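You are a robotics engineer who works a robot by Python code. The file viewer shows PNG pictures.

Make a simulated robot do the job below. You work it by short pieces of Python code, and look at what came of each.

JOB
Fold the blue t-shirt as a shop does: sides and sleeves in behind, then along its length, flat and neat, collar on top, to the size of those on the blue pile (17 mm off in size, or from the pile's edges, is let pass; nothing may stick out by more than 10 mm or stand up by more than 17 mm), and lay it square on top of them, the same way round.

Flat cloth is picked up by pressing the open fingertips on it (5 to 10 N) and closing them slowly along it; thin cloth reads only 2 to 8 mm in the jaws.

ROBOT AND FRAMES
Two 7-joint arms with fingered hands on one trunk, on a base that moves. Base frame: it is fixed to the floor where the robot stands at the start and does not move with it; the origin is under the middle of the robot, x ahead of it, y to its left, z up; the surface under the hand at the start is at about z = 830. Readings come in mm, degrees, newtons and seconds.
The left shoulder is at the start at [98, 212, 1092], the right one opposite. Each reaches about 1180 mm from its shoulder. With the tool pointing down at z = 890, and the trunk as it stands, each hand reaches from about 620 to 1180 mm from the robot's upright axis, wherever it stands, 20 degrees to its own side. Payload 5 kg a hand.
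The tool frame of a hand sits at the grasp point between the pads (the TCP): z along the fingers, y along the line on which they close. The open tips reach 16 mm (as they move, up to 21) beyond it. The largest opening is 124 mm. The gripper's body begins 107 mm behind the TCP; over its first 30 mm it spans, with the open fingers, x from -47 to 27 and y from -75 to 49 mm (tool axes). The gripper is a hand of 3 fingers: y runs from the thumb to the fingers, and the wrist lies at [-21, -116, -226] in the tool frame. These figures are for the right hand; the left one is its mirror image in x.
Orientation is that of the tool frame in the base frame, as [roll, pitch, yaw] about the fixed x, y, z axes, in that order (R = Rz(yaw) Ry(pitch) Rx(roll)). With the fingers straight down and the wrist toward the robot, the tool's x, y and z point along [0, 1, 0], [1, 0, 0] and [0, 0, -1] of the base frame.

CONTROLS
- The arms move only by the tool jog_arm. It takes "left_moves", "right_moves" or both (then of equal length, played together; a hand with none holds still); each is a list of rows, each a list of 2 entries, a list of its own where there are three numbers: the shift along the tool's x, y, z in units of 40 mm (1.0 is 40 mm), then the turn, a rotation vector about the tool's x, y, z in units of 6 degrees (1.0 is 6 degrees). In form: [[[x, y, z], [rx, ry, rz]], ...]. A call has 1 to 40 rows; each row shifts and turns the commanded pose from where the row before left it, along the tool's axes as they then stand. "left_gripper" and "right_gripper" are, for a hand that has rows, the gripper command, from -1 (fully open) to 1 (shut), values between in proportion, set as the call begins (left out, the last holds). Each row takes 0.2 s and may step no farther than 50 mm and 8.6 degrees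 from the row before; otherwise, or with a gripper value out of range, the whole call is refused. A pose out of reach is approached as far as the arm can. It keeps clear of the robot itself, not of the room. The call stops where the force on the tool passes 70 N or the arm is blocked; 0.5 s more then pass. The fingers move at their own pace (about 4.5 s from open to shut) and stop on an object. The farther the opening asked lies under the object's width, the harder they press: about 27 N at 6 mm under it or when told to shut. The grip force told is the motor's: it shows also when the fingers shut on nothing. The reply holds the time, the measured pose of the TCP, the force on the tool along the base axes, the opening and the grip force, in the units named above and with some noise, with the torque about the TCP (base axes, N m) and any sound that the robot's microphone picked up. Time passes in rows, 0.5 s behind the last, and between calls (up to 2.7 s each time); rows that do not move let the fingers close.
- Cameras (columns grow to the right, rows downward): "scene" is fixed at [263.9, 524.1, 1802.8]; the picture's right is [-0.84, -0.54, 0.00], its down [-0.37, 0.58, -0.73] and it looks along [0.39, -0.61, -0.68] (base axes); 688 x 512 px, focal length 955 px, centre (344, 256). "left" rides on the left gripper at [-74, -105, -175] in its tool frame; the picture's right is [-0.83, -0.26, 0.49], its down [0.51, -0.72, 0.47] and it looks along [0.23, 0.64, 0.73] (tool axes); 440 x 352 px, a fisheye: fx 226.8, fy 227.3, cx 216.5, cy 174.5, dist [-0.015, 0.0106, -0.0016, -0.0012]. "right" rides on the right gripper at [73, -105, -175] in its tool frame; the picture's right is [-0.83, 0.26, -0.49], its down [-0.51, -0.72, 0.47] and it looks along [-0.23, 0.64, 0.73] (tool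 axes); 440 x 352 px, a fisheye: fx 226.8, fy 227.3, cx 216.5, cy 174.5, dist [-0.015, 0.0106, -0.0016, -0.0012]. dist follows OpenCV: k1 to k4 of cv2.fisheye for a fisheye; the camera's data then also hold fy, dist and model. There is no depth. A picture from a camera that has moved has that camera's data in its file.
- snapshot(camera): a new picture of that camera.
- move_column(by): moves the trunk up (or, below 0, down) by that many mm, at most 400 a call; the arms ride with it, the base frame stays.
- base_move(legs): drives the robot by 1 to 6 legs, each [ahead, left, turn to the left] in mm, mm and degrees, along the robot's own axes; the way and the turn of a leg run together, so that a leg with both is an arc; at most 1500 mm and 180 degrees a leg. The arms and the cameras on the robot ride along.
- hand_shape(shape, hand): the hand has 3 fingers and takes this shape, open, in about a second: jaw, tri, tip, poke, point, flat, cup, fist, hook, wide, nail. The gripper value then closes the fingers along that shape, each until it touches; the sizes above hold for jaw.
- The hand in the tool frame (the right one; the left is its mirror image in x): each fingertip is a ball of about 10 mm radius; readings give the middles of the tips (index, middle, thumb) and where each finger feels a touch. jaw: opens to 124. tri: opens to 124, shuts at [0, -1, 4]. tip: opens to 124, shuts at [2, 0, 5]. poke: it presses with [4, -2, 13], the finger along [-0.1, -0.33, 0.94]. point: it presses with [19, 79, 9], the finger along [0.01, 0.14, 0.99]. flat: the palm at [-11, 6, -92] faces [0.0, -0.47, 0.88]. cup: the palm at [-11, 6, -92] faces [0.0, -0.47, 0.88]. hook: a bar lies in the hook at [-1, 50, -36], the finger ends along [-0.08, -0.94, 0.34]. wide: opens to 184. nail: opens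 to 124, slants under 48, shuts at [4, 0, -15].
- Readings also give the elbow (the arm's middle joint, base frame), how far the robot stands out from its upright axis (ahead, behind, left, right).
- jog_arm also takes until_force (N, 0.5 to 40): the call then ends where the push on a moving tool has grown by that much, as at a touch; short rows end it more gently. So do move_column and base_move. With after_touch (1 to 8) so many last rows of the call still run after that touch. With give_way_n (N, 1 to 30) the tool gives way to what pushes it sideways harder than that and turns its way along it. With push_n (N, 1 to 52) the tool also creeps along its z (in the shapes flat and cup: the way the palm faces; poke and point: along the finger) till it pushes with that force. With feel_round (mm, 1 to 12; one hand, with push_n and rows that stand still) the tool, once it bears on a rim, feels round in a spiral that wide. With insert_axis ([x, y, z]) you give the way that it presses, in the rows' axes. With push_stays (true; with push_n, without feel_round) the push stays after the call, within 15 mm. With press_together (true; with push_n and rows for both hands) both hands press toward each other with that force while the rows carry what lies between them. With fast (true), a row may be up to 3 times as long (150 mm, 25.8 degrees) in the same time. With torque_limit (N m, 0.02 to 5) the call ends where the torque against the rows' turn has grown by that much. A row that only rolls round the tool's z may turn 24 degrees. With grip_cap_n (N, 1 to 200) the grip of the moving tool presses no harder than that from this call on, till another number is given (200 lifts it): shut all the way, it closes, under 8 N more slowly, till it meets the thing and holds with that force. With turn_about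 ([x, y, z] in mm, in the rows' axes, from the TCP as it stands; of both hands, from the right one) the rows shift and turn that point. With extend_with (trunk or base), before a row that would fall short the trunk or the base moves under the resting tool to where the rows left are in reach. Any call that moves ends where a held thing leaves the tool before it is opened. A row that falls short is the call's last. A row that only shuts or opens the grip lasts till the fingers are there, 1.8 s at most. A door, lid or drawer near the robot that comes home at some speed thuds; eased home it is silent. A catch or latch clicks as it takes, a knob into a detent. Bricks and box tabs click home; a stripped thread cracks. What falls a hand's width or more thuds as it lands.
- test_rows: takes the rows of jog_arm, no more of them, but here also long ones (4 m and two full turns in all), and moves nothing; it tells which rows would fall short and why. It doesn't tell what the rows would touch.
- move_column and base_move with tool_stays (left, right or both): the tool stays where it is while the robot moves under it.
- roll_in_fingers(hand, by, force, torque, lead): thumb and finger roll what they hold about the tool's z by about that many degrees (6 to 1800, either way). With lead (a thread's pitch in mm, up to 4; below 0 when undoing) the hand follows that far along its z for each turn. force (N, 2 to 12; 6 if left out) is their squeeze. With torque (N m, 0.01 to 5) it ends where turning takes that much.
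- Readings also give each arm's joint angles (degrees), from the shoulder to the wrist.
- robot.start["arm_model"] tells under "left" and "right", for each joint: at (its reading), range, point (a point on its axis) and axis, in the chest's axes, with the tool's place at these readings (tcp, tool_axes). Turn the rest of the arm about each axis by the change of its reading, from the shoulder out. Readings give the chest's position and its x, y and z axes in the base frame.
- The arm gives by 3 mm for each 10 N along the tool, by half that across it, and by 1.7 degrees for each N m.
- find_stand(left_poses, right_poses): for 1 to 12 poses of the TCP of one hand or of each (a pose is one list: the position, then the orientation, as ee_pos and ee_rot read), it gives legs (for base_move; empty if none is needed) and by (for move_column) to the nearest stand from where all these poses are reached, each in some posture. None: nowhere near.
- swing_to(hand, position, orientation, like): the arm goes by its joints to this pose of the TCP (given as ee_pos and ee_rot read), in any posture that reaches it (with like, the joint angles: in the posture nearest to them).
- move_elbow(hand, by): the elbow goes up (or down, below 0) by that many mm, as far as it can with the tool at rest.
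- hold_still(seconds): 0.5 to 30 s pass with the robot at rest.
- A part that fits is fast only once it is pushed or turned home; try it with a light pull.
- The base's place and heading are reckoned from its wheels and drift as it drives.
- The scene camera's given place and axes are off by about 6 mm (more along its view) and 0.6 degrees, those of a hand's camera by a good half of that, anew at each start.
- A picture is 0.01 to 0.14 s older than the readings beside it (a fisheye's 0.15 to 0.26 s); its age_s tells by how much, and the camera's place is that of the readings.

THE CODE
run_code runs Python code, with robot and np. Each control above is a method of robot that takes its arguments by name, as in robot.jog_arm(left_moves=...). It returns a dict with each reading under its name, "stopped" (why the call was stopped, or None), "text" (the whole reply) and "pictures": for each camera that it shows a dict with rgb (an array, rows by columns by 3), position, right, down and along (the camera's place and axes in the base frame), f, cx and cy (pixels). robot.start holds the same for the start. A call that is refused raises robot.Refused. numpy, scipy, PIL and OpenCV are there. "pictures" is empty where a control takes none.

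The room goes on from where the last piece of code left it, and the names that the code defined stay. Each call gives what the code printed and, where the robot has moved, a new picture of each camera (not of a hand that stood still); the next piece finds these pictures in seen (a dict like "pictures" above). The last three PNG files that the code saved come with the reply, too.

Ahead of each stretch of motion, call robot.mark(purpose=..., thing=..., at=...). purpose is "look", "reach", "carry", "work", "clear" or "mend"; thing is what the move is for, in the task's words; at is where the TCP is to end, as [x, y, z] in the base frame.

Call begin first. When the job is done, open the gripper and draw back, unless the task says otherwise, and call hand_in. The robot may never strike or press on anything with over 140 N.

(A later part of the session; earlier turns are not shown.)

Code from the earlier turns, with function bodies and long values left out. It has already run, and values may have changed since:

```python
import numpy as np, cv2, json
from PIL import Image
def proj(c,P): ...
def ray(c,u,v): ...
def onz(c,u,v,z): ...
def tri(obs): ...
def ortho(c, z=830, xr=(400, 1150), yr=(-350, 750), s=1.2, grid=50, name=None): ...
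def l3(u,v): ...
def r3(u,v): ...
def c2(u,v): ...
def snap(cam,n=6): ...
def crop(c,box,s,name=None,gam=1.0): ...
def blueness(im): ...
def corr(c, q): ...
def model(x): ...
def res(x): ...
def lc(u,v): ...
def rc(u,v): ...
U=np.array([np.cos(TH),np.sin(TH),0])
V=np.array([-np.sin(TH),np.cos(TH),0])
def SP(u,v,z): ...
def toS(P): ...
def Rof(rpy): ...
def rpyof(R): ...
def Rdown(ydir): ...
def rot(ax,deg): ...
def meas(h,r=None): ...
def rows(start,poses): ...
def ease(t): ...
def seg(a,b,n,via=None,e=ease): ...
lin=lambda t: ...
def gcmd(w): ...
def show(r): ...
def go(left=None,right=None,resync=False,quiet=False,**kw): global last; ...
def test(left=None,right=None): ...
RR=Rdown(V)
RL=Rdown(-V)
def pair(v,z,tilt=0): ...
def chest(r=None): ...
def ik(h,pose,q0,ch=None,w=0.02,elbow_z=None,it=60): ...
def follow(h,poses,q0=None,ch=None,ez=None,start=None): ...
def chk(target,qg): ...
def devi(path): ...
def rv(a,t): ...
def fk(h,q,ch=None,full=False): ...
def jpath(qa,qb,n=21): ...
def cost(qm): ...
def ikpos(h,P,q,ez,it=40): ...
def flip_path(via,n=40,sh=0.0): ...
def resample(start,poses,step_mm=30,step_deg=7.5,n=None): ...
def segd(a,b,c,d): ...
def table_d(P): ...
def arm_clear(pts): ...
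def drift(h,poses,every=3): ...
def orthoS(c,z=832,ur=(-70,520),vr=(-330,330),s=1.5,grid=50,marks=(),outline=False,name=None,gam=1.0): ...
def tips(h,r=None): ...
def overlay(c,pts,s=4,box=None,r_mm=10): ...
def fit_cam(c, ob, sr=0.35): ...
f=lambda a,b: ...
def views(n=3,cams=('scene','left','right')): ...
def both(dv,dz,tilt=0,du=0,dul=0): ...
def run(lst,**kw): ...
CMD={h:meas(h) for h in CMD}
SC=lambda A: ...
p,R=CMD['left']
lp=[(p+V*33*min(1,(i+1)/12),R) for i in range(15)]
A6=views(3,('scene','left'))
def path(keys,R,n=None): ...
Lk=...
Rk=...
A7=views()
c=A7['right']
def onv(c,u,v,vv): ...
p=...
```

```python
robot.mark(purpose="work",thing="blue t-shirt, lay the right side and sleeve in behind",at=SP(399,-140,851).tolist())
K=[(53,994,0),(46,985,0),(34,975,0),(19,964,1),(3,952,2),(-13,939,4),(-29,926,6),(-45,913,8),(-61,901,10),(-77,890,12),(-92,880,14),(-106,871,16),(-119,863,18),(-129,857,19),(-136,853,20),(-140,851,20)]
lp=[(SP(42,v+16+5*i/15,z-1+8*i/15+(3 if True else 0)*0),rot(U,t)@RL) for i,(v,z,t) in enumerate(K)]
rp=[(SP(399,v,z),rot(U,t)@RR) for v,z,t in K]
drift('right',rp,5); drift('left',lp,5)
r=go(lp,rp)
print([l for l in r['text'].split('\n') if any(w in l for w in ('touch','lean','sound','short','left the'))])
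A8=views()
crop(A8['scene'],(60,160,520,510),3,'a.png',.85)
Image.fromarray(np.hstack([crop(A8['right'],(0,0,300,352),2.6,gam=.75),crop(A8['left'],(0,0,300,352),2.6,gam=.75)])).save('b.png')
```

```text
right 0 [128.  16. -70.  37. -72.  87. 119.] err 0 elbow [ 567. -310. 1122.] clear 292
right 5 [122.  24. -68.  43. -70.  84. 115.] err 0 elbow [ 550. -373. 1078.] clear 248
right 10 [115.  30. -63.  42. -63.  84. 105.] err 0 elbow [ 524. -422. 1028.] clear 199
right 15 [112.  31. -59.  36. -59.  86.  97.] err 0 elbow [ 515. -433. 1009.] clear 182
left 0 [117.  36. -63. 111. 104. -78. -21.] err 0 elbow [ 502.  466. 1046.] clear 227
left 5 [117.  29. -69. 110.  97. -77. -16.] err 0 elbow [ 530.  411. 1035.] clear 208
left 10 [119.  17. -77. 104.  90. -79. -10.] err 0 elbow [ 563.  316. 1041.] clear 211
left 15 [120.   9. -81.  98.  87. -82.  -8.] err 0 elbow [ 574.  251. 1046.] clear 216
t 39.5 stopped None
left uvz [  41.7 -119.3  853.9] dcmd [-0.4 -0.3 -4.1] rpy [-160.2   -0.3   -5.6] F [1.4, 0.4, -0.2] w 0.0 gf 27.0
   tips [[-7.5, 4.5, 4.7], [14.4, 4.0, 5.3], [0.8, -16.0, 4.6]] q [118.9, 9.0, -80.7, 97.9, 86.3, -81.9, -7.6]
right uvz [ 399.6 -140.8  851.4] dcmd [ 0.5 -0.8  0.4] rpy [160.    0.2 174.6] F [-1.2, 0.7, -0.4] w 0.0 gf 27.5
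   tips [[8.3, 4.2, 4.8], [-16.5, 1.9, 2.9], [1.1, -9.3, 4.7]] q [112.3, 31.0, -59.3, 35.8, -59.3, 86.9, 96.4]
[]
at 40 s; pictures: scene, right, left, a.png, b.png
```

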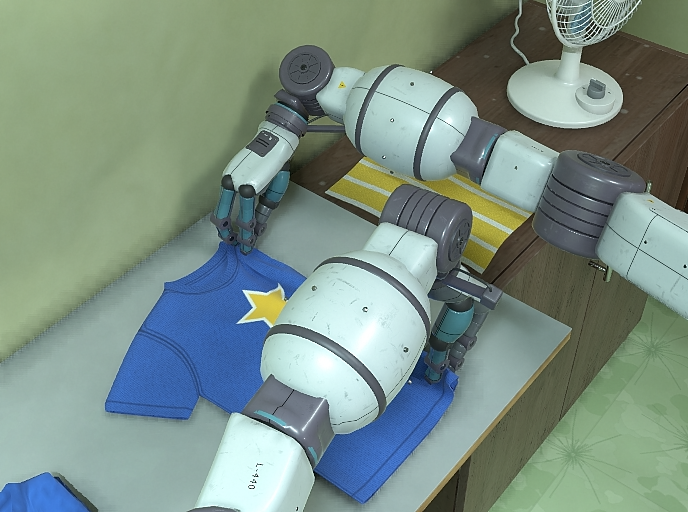

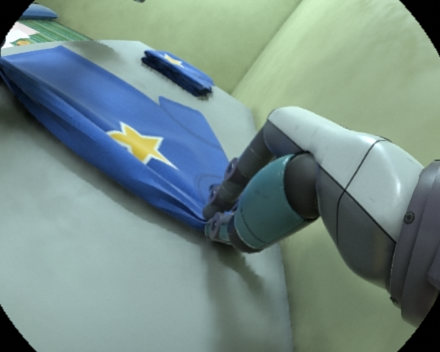

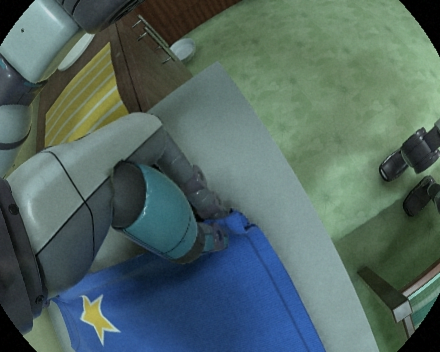

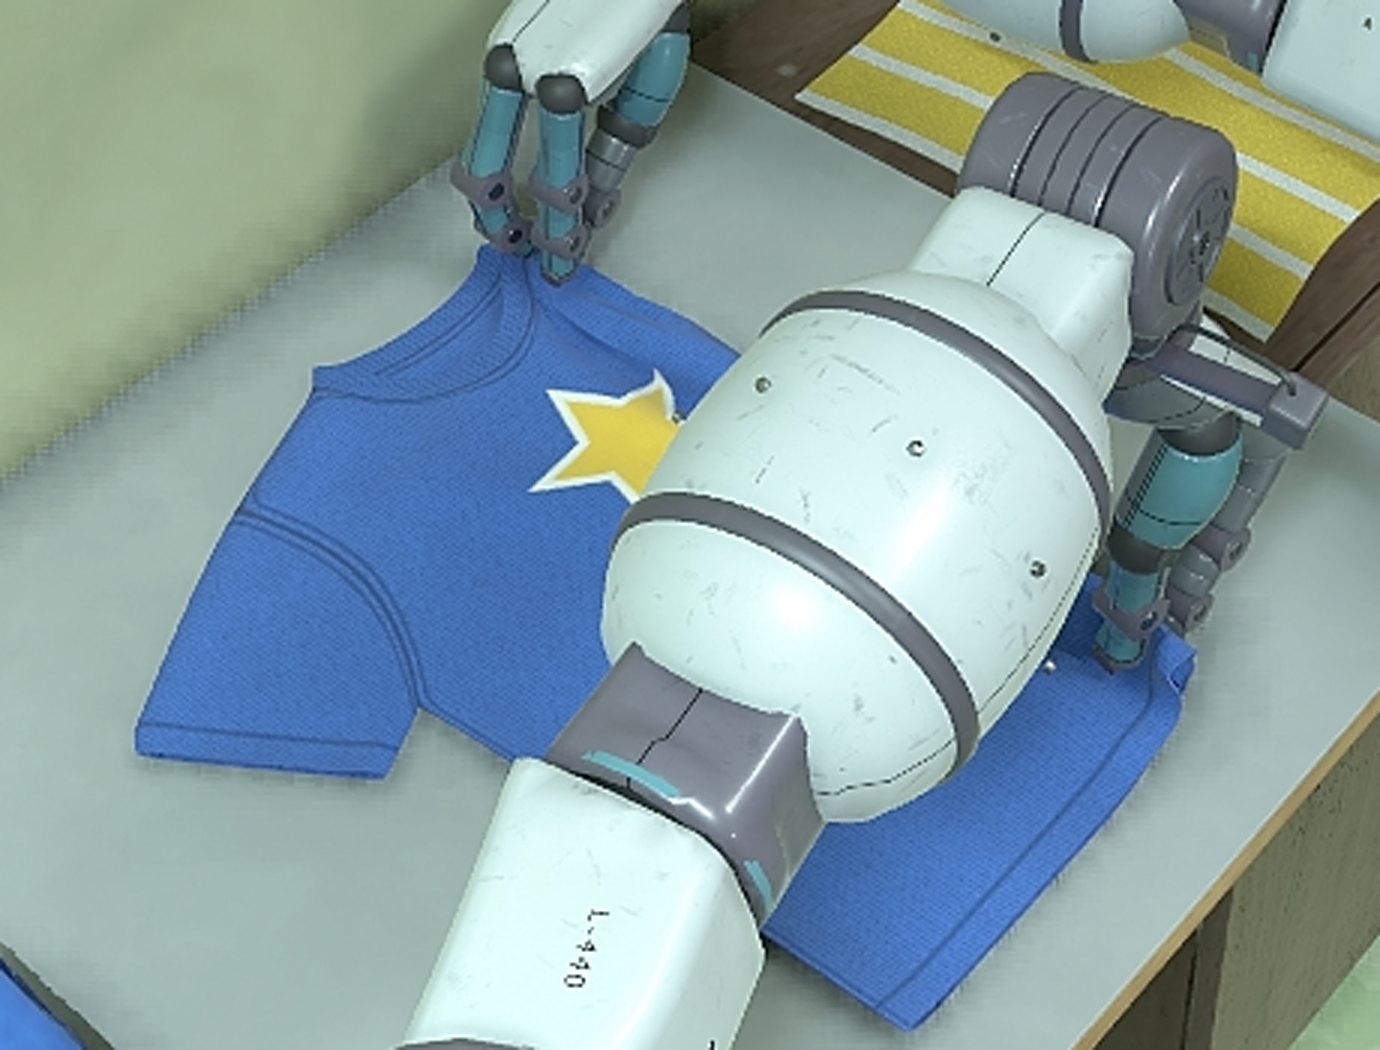

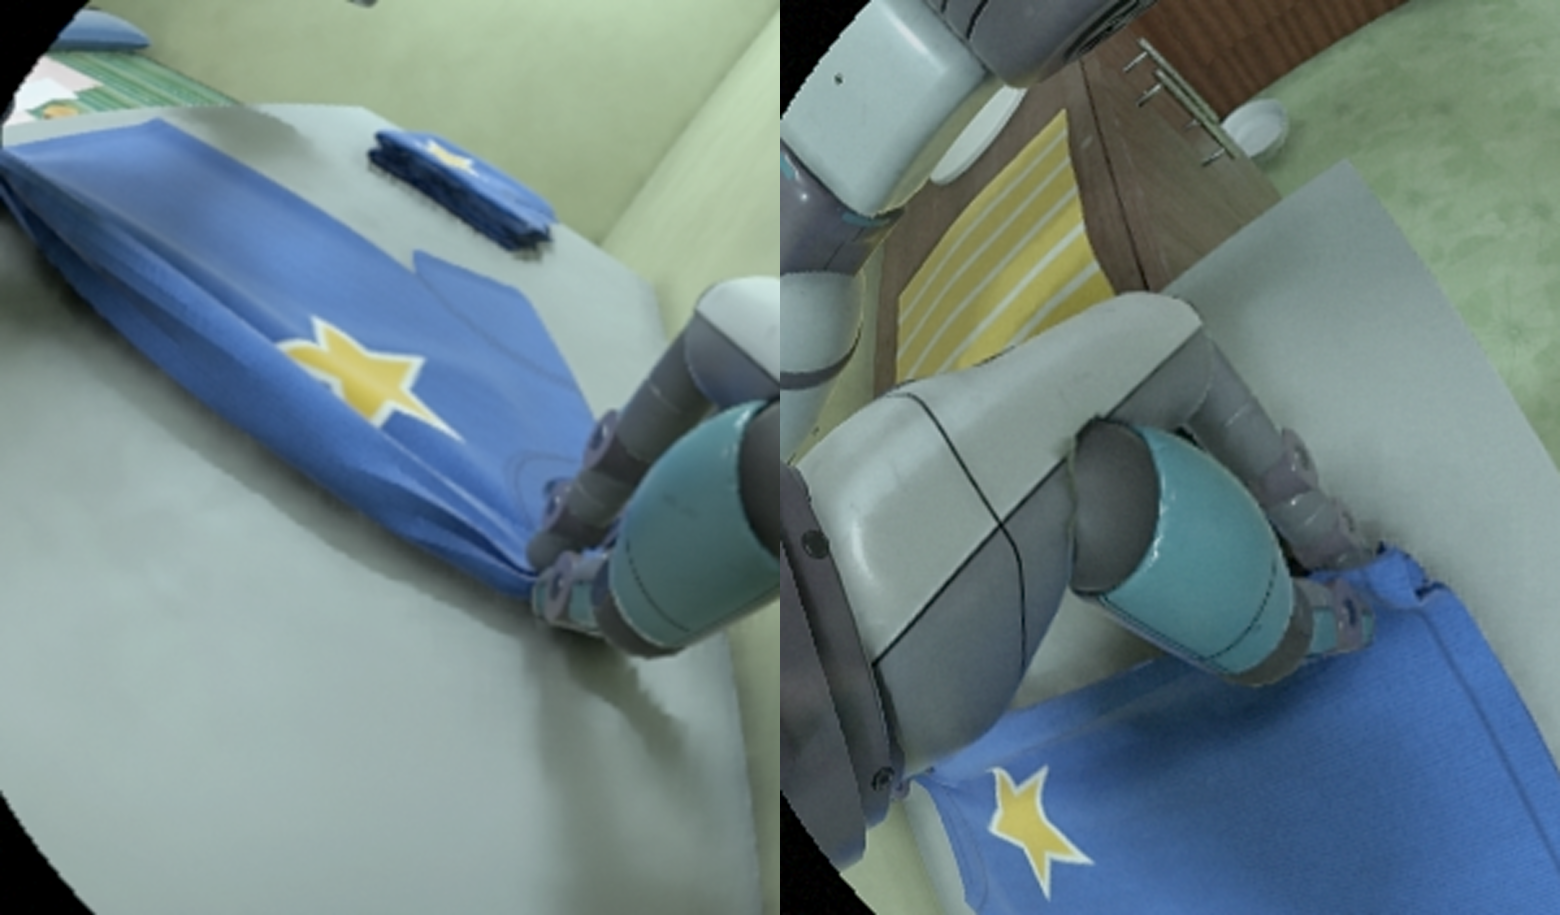

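```python
robot.mark(purpose="clear",thing="blue t-shirt, let go of the right fold",at=SP(399,-110,935).tolist())
K=[(-3,1,20),(-6,2,20),(-9,3,20),(-13,4,20),(-17,5,20),(-21,7,20),(-25,10,19),(-28,16,17),(-29,25,14),(-25,38,10),(-15,53,6),(0,68,3),(15,79,1),(28,85,0)]
lp=[(SP(42,-119+v,858+z),rot(U,t)@RL) for v,z,t in K]; rp=[(SP(399,-140+v,851+z),rot(U,t)@RR) for v,z,t in K]
r=go(lp,rp,left_gripper=gcmd(65),right_gripper=gcmd(65))
A9=views()
crop(A9['scene'],(60,160,520,510),3,'a.png',.85)
Image.fromarray(np.hstack([crop(A9['right'],(0,0,300,352),2.6,gam=.75),crop(A9['left'],(0,0,300,352),2.6,gam=.75)])).save('b.png')
Image.fromarray(np.hstack([orthoS(SC(A9),z=834,ur=(-40,490),vr=(-220,220),s=1.25),orthoS(A9['right'],z=831,ur=(-40,490),vr=(-220,220),s=1.25),orthoS(A9['left'],z=838,ur=(-40,490),vr=(-220,220),s=1.25)])).save('c.png')
```

```text
t 42.8 stopped None
left uvz [ 41.5 -91.1 939.6] dcmd [-0.5 -0.  -3.4] rpy [-179.8   -0.2   -5.6] F [-0.5, -0.2, -0.1] w 65.1 gf 0.0
   tips [[-9.1, 41.7, 5.3], [14.9, 41.6, 4.3], [-0.6, -42.6, 2.8]] q [115.6, 19.2, -69.0, 105.8, 92.1, -73.2, -11.6]
right uvz [ 399.3 -112.9  936.1] dcmd [ 0.2 -0.9  0.1] rpy [179.9   0.2 174.5] F [-0.5, 0.2, 0.0] w 65.0 gf 0.1
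   tips [[8.4, 42.1, 5.0], [-15.0, 42.3, 4.9], [0.1, -44.8, 2.7]] q [123.1, 28.8, -68.7, 42.2, -71.5, 89.1, 110.1]
at 43 s; pictures: scene, right, left, a.png, b.png, c.png
```

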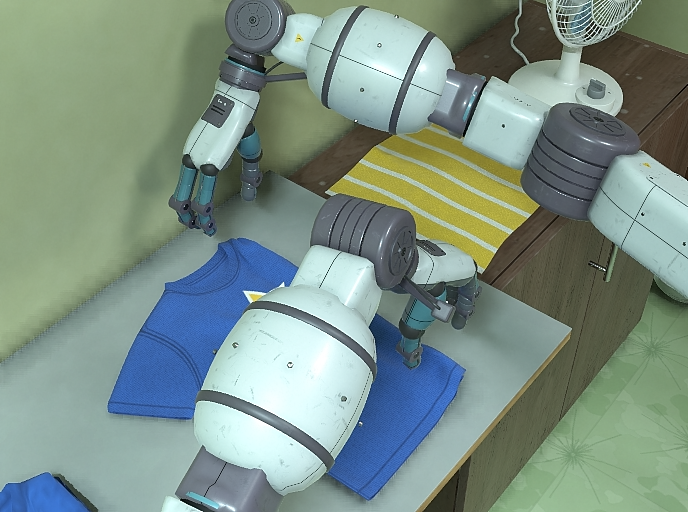

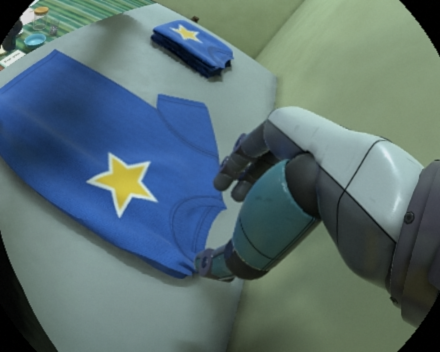

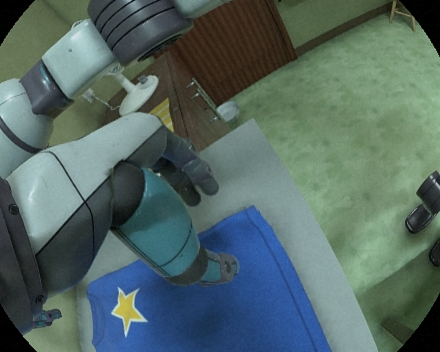

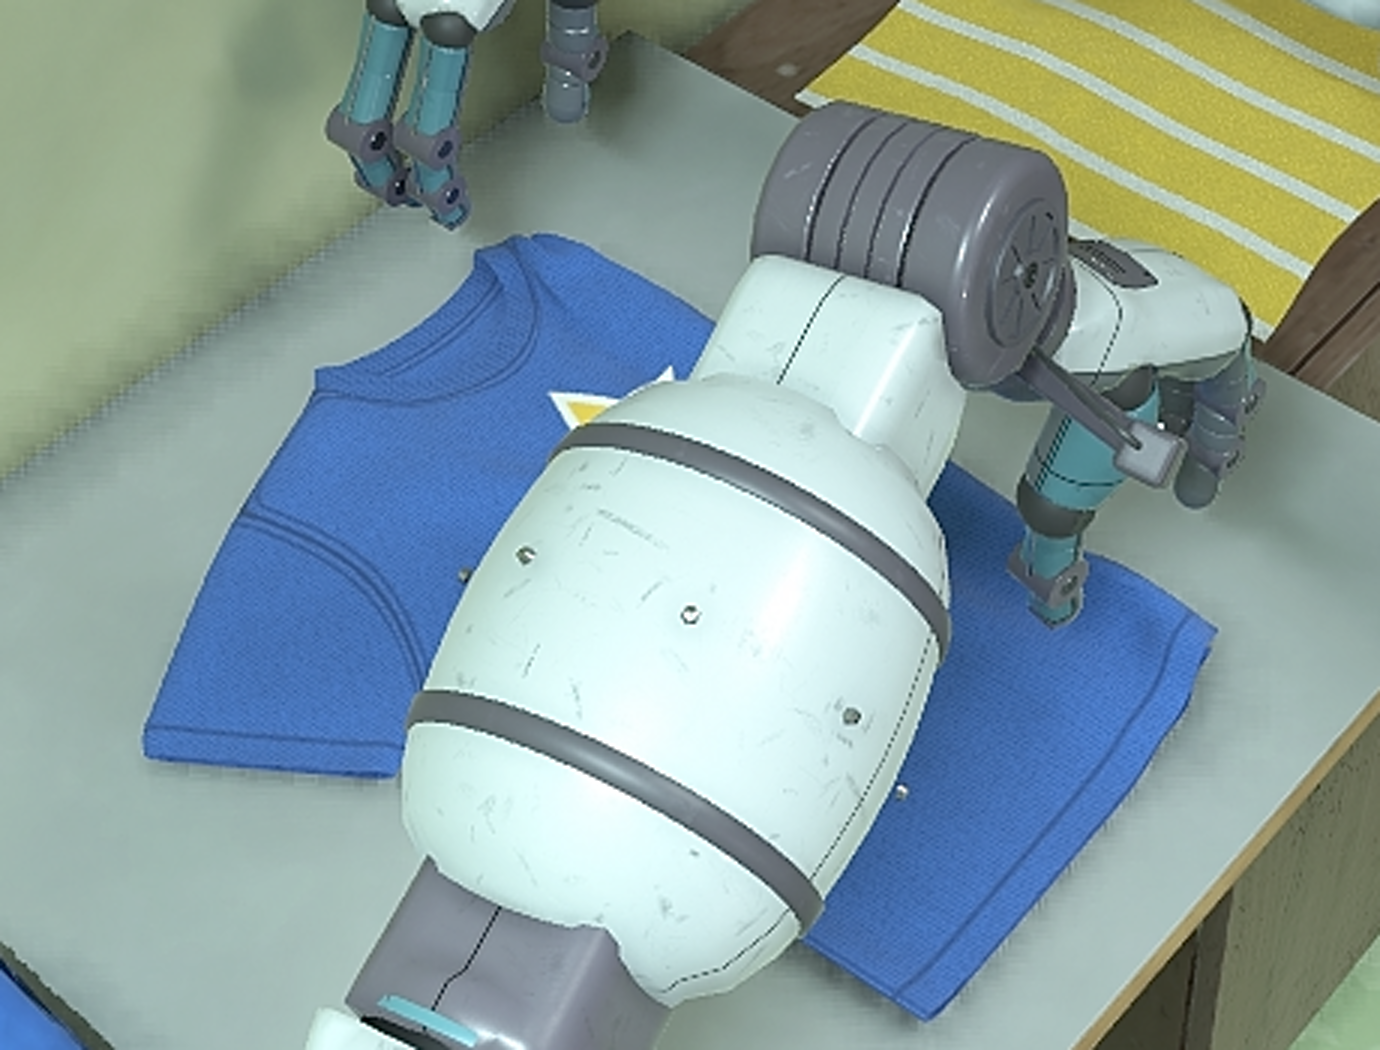

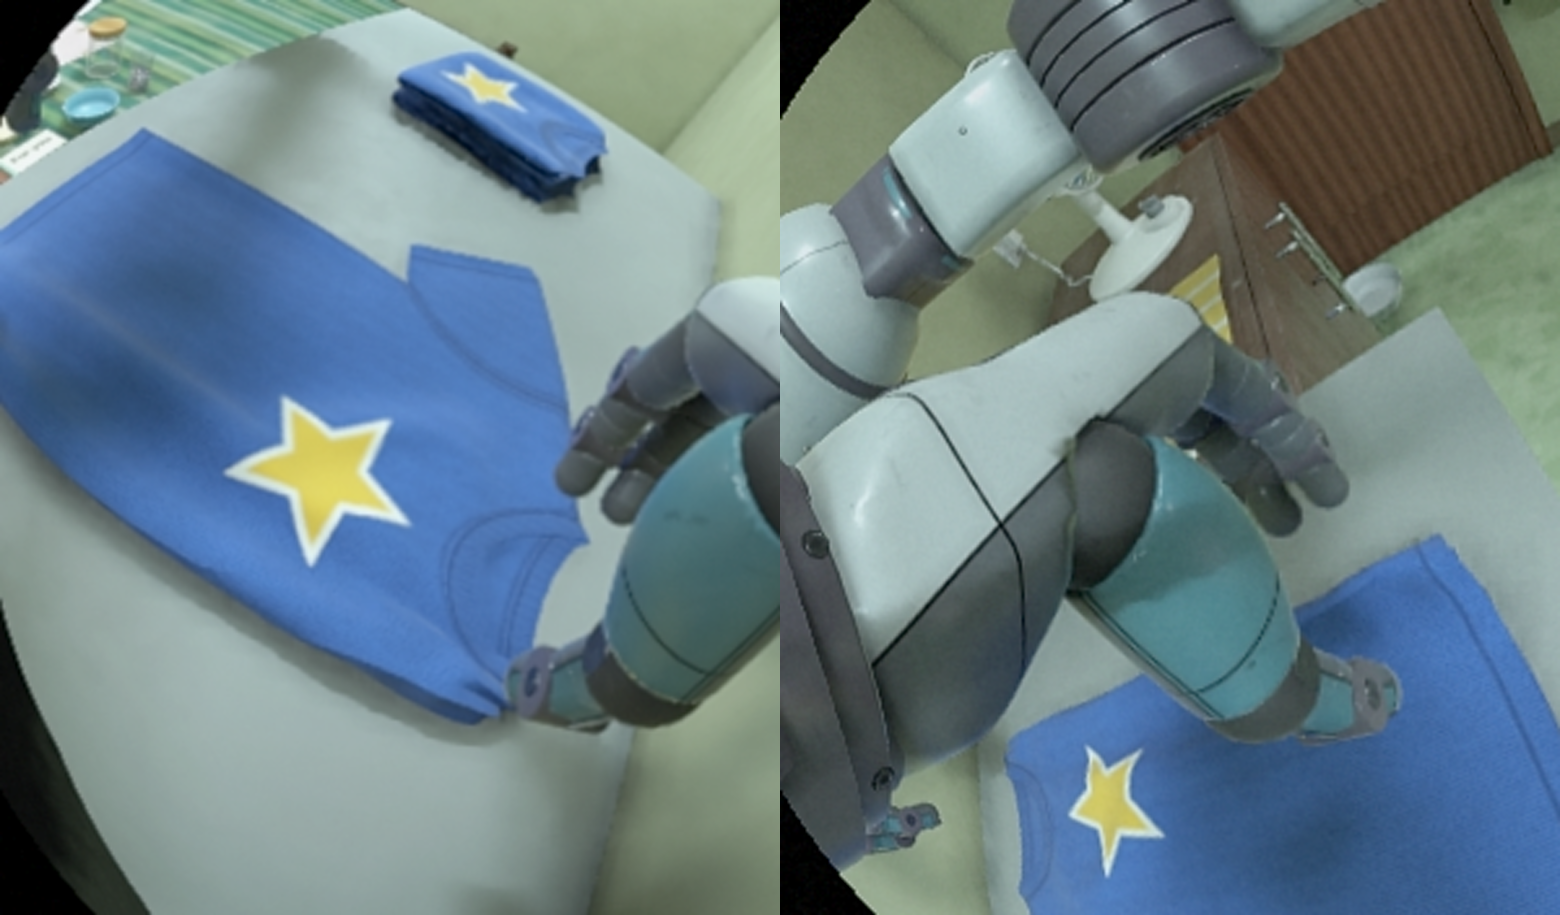

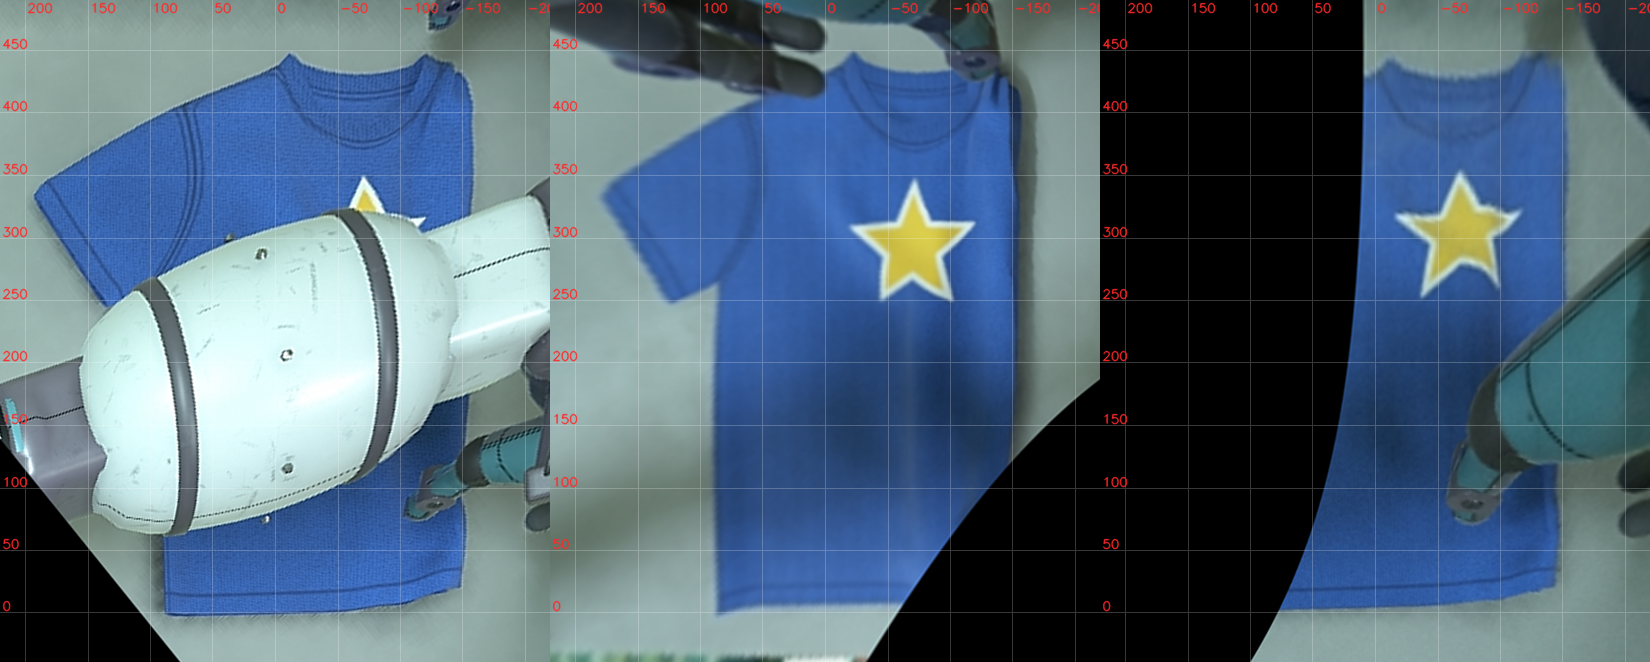

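```python
A9=views(8)
Image.fromarray(np.hstack([crop(A9['scene'],(410,340,480,440),9,gam=.7),crop(A9['left'],(215,190,305,290),9,gam=.6)])).save('a.png')
Image.fromarray(np.hstack([crop(A9['scene'],(205,220,285,300),9,gam=.7),crop(A9['right'],(130,210,210,290),9,gam=.6)])).save('b.png')
crop(A9['right'],(0,90,220,300),6,'c.png',.55);
```

```text
at 43 s; pictures: a.png, b.png, c.png
```

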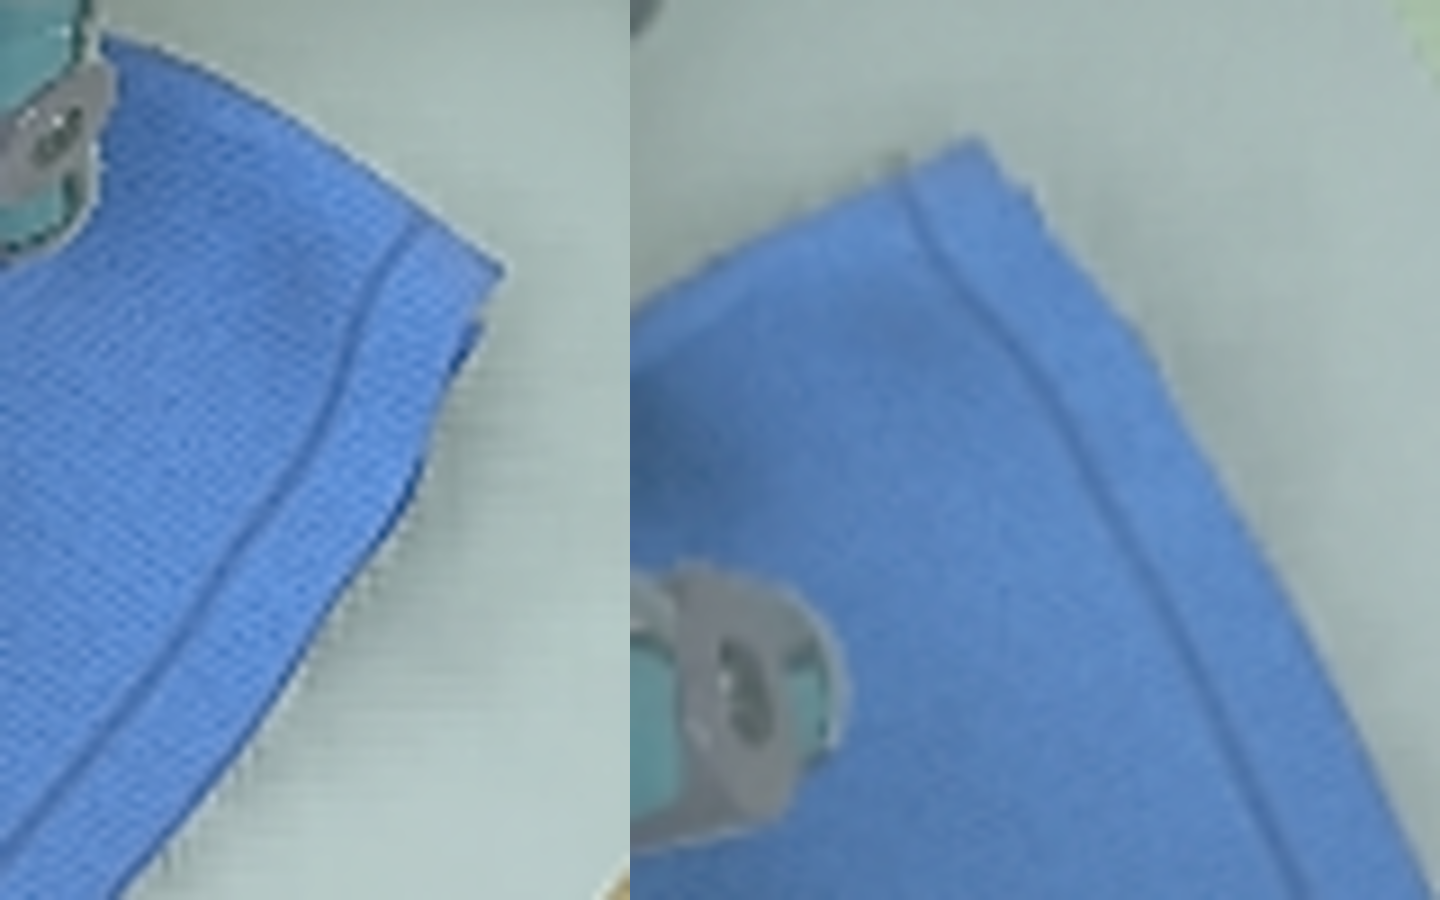

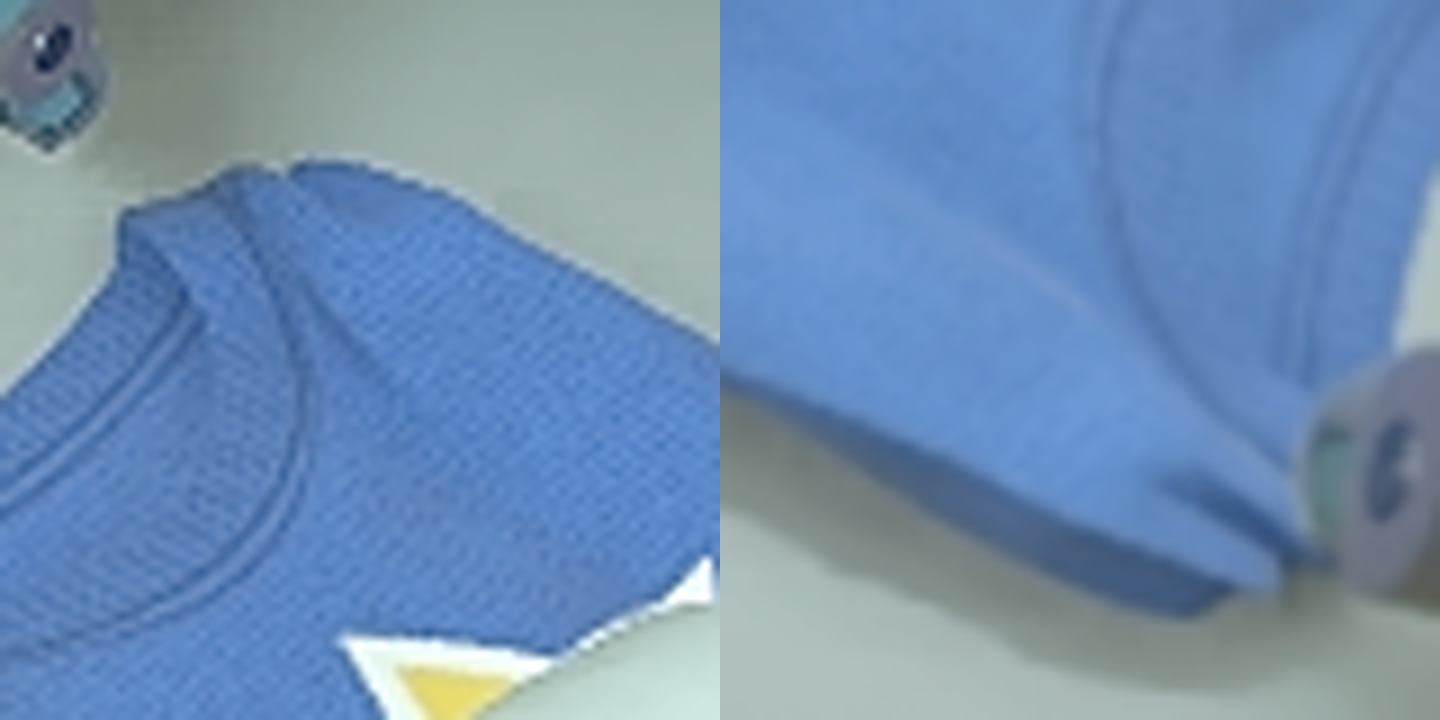

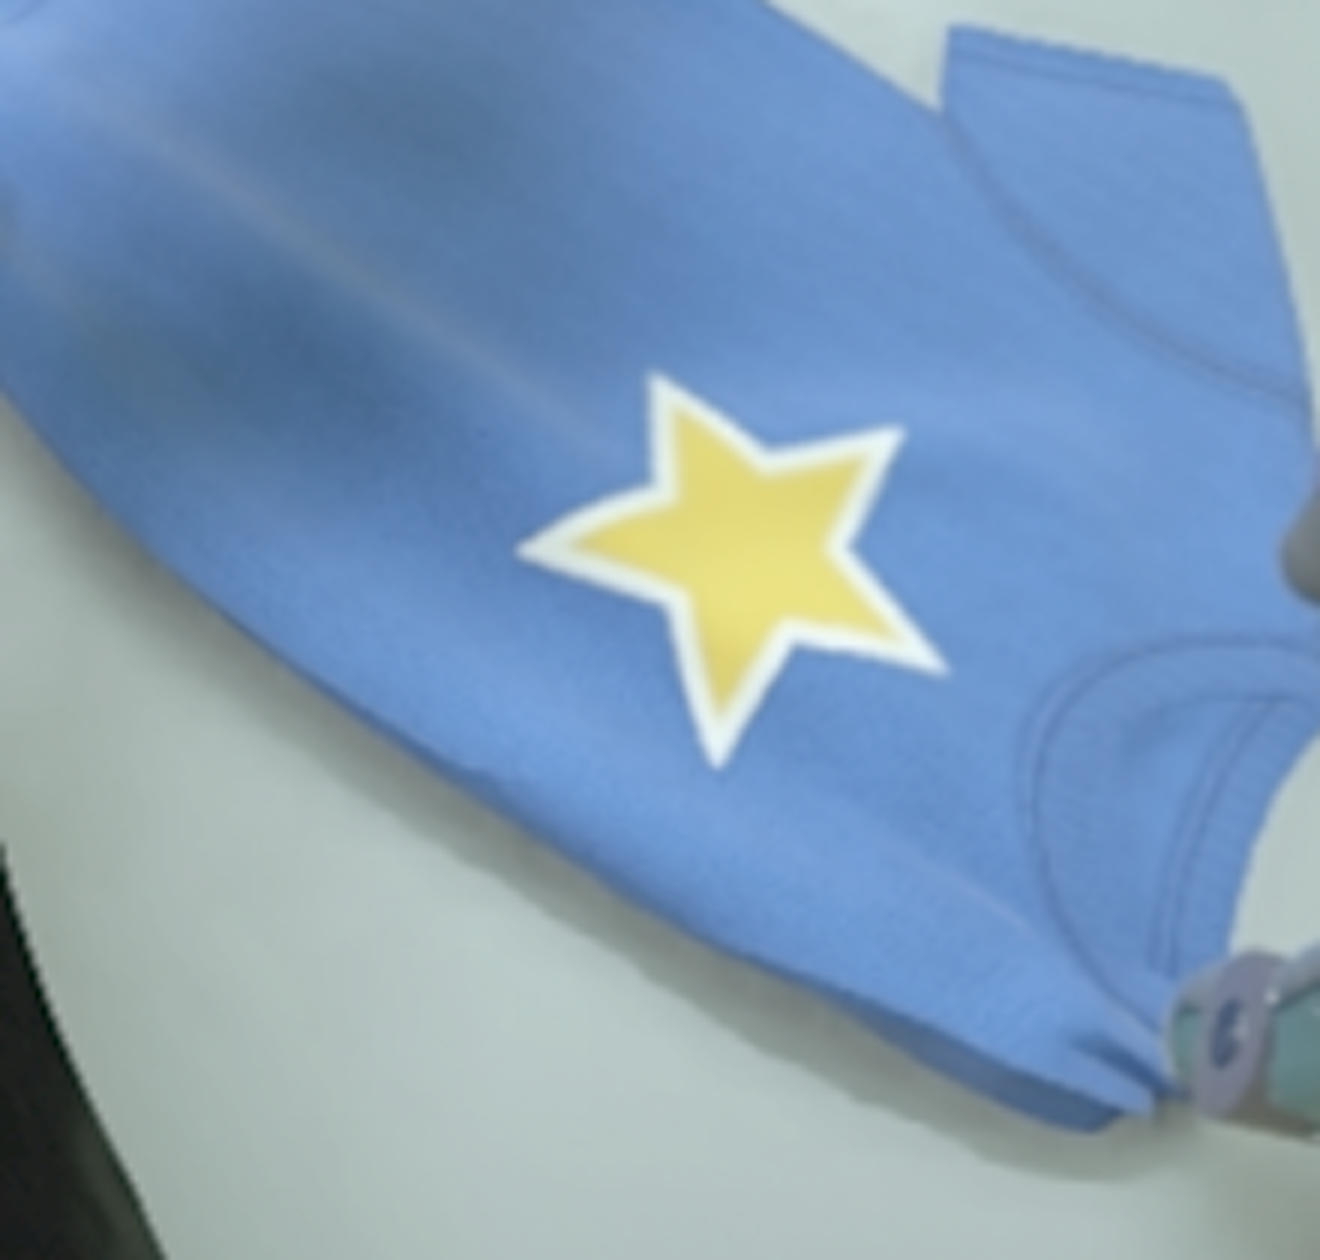

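```python
sc=SC(A9)
crop(A9['scene'],(90,220,330,440),5,'a.png',.8)
crop(A9['right'],(0,30,260,300),5,'b.png',.8)
crop(A9['left'],(60,180,340,352),5,'c.png',.7);
```

```text
at 43 s; pictures: a.png, b.png, c.png
```

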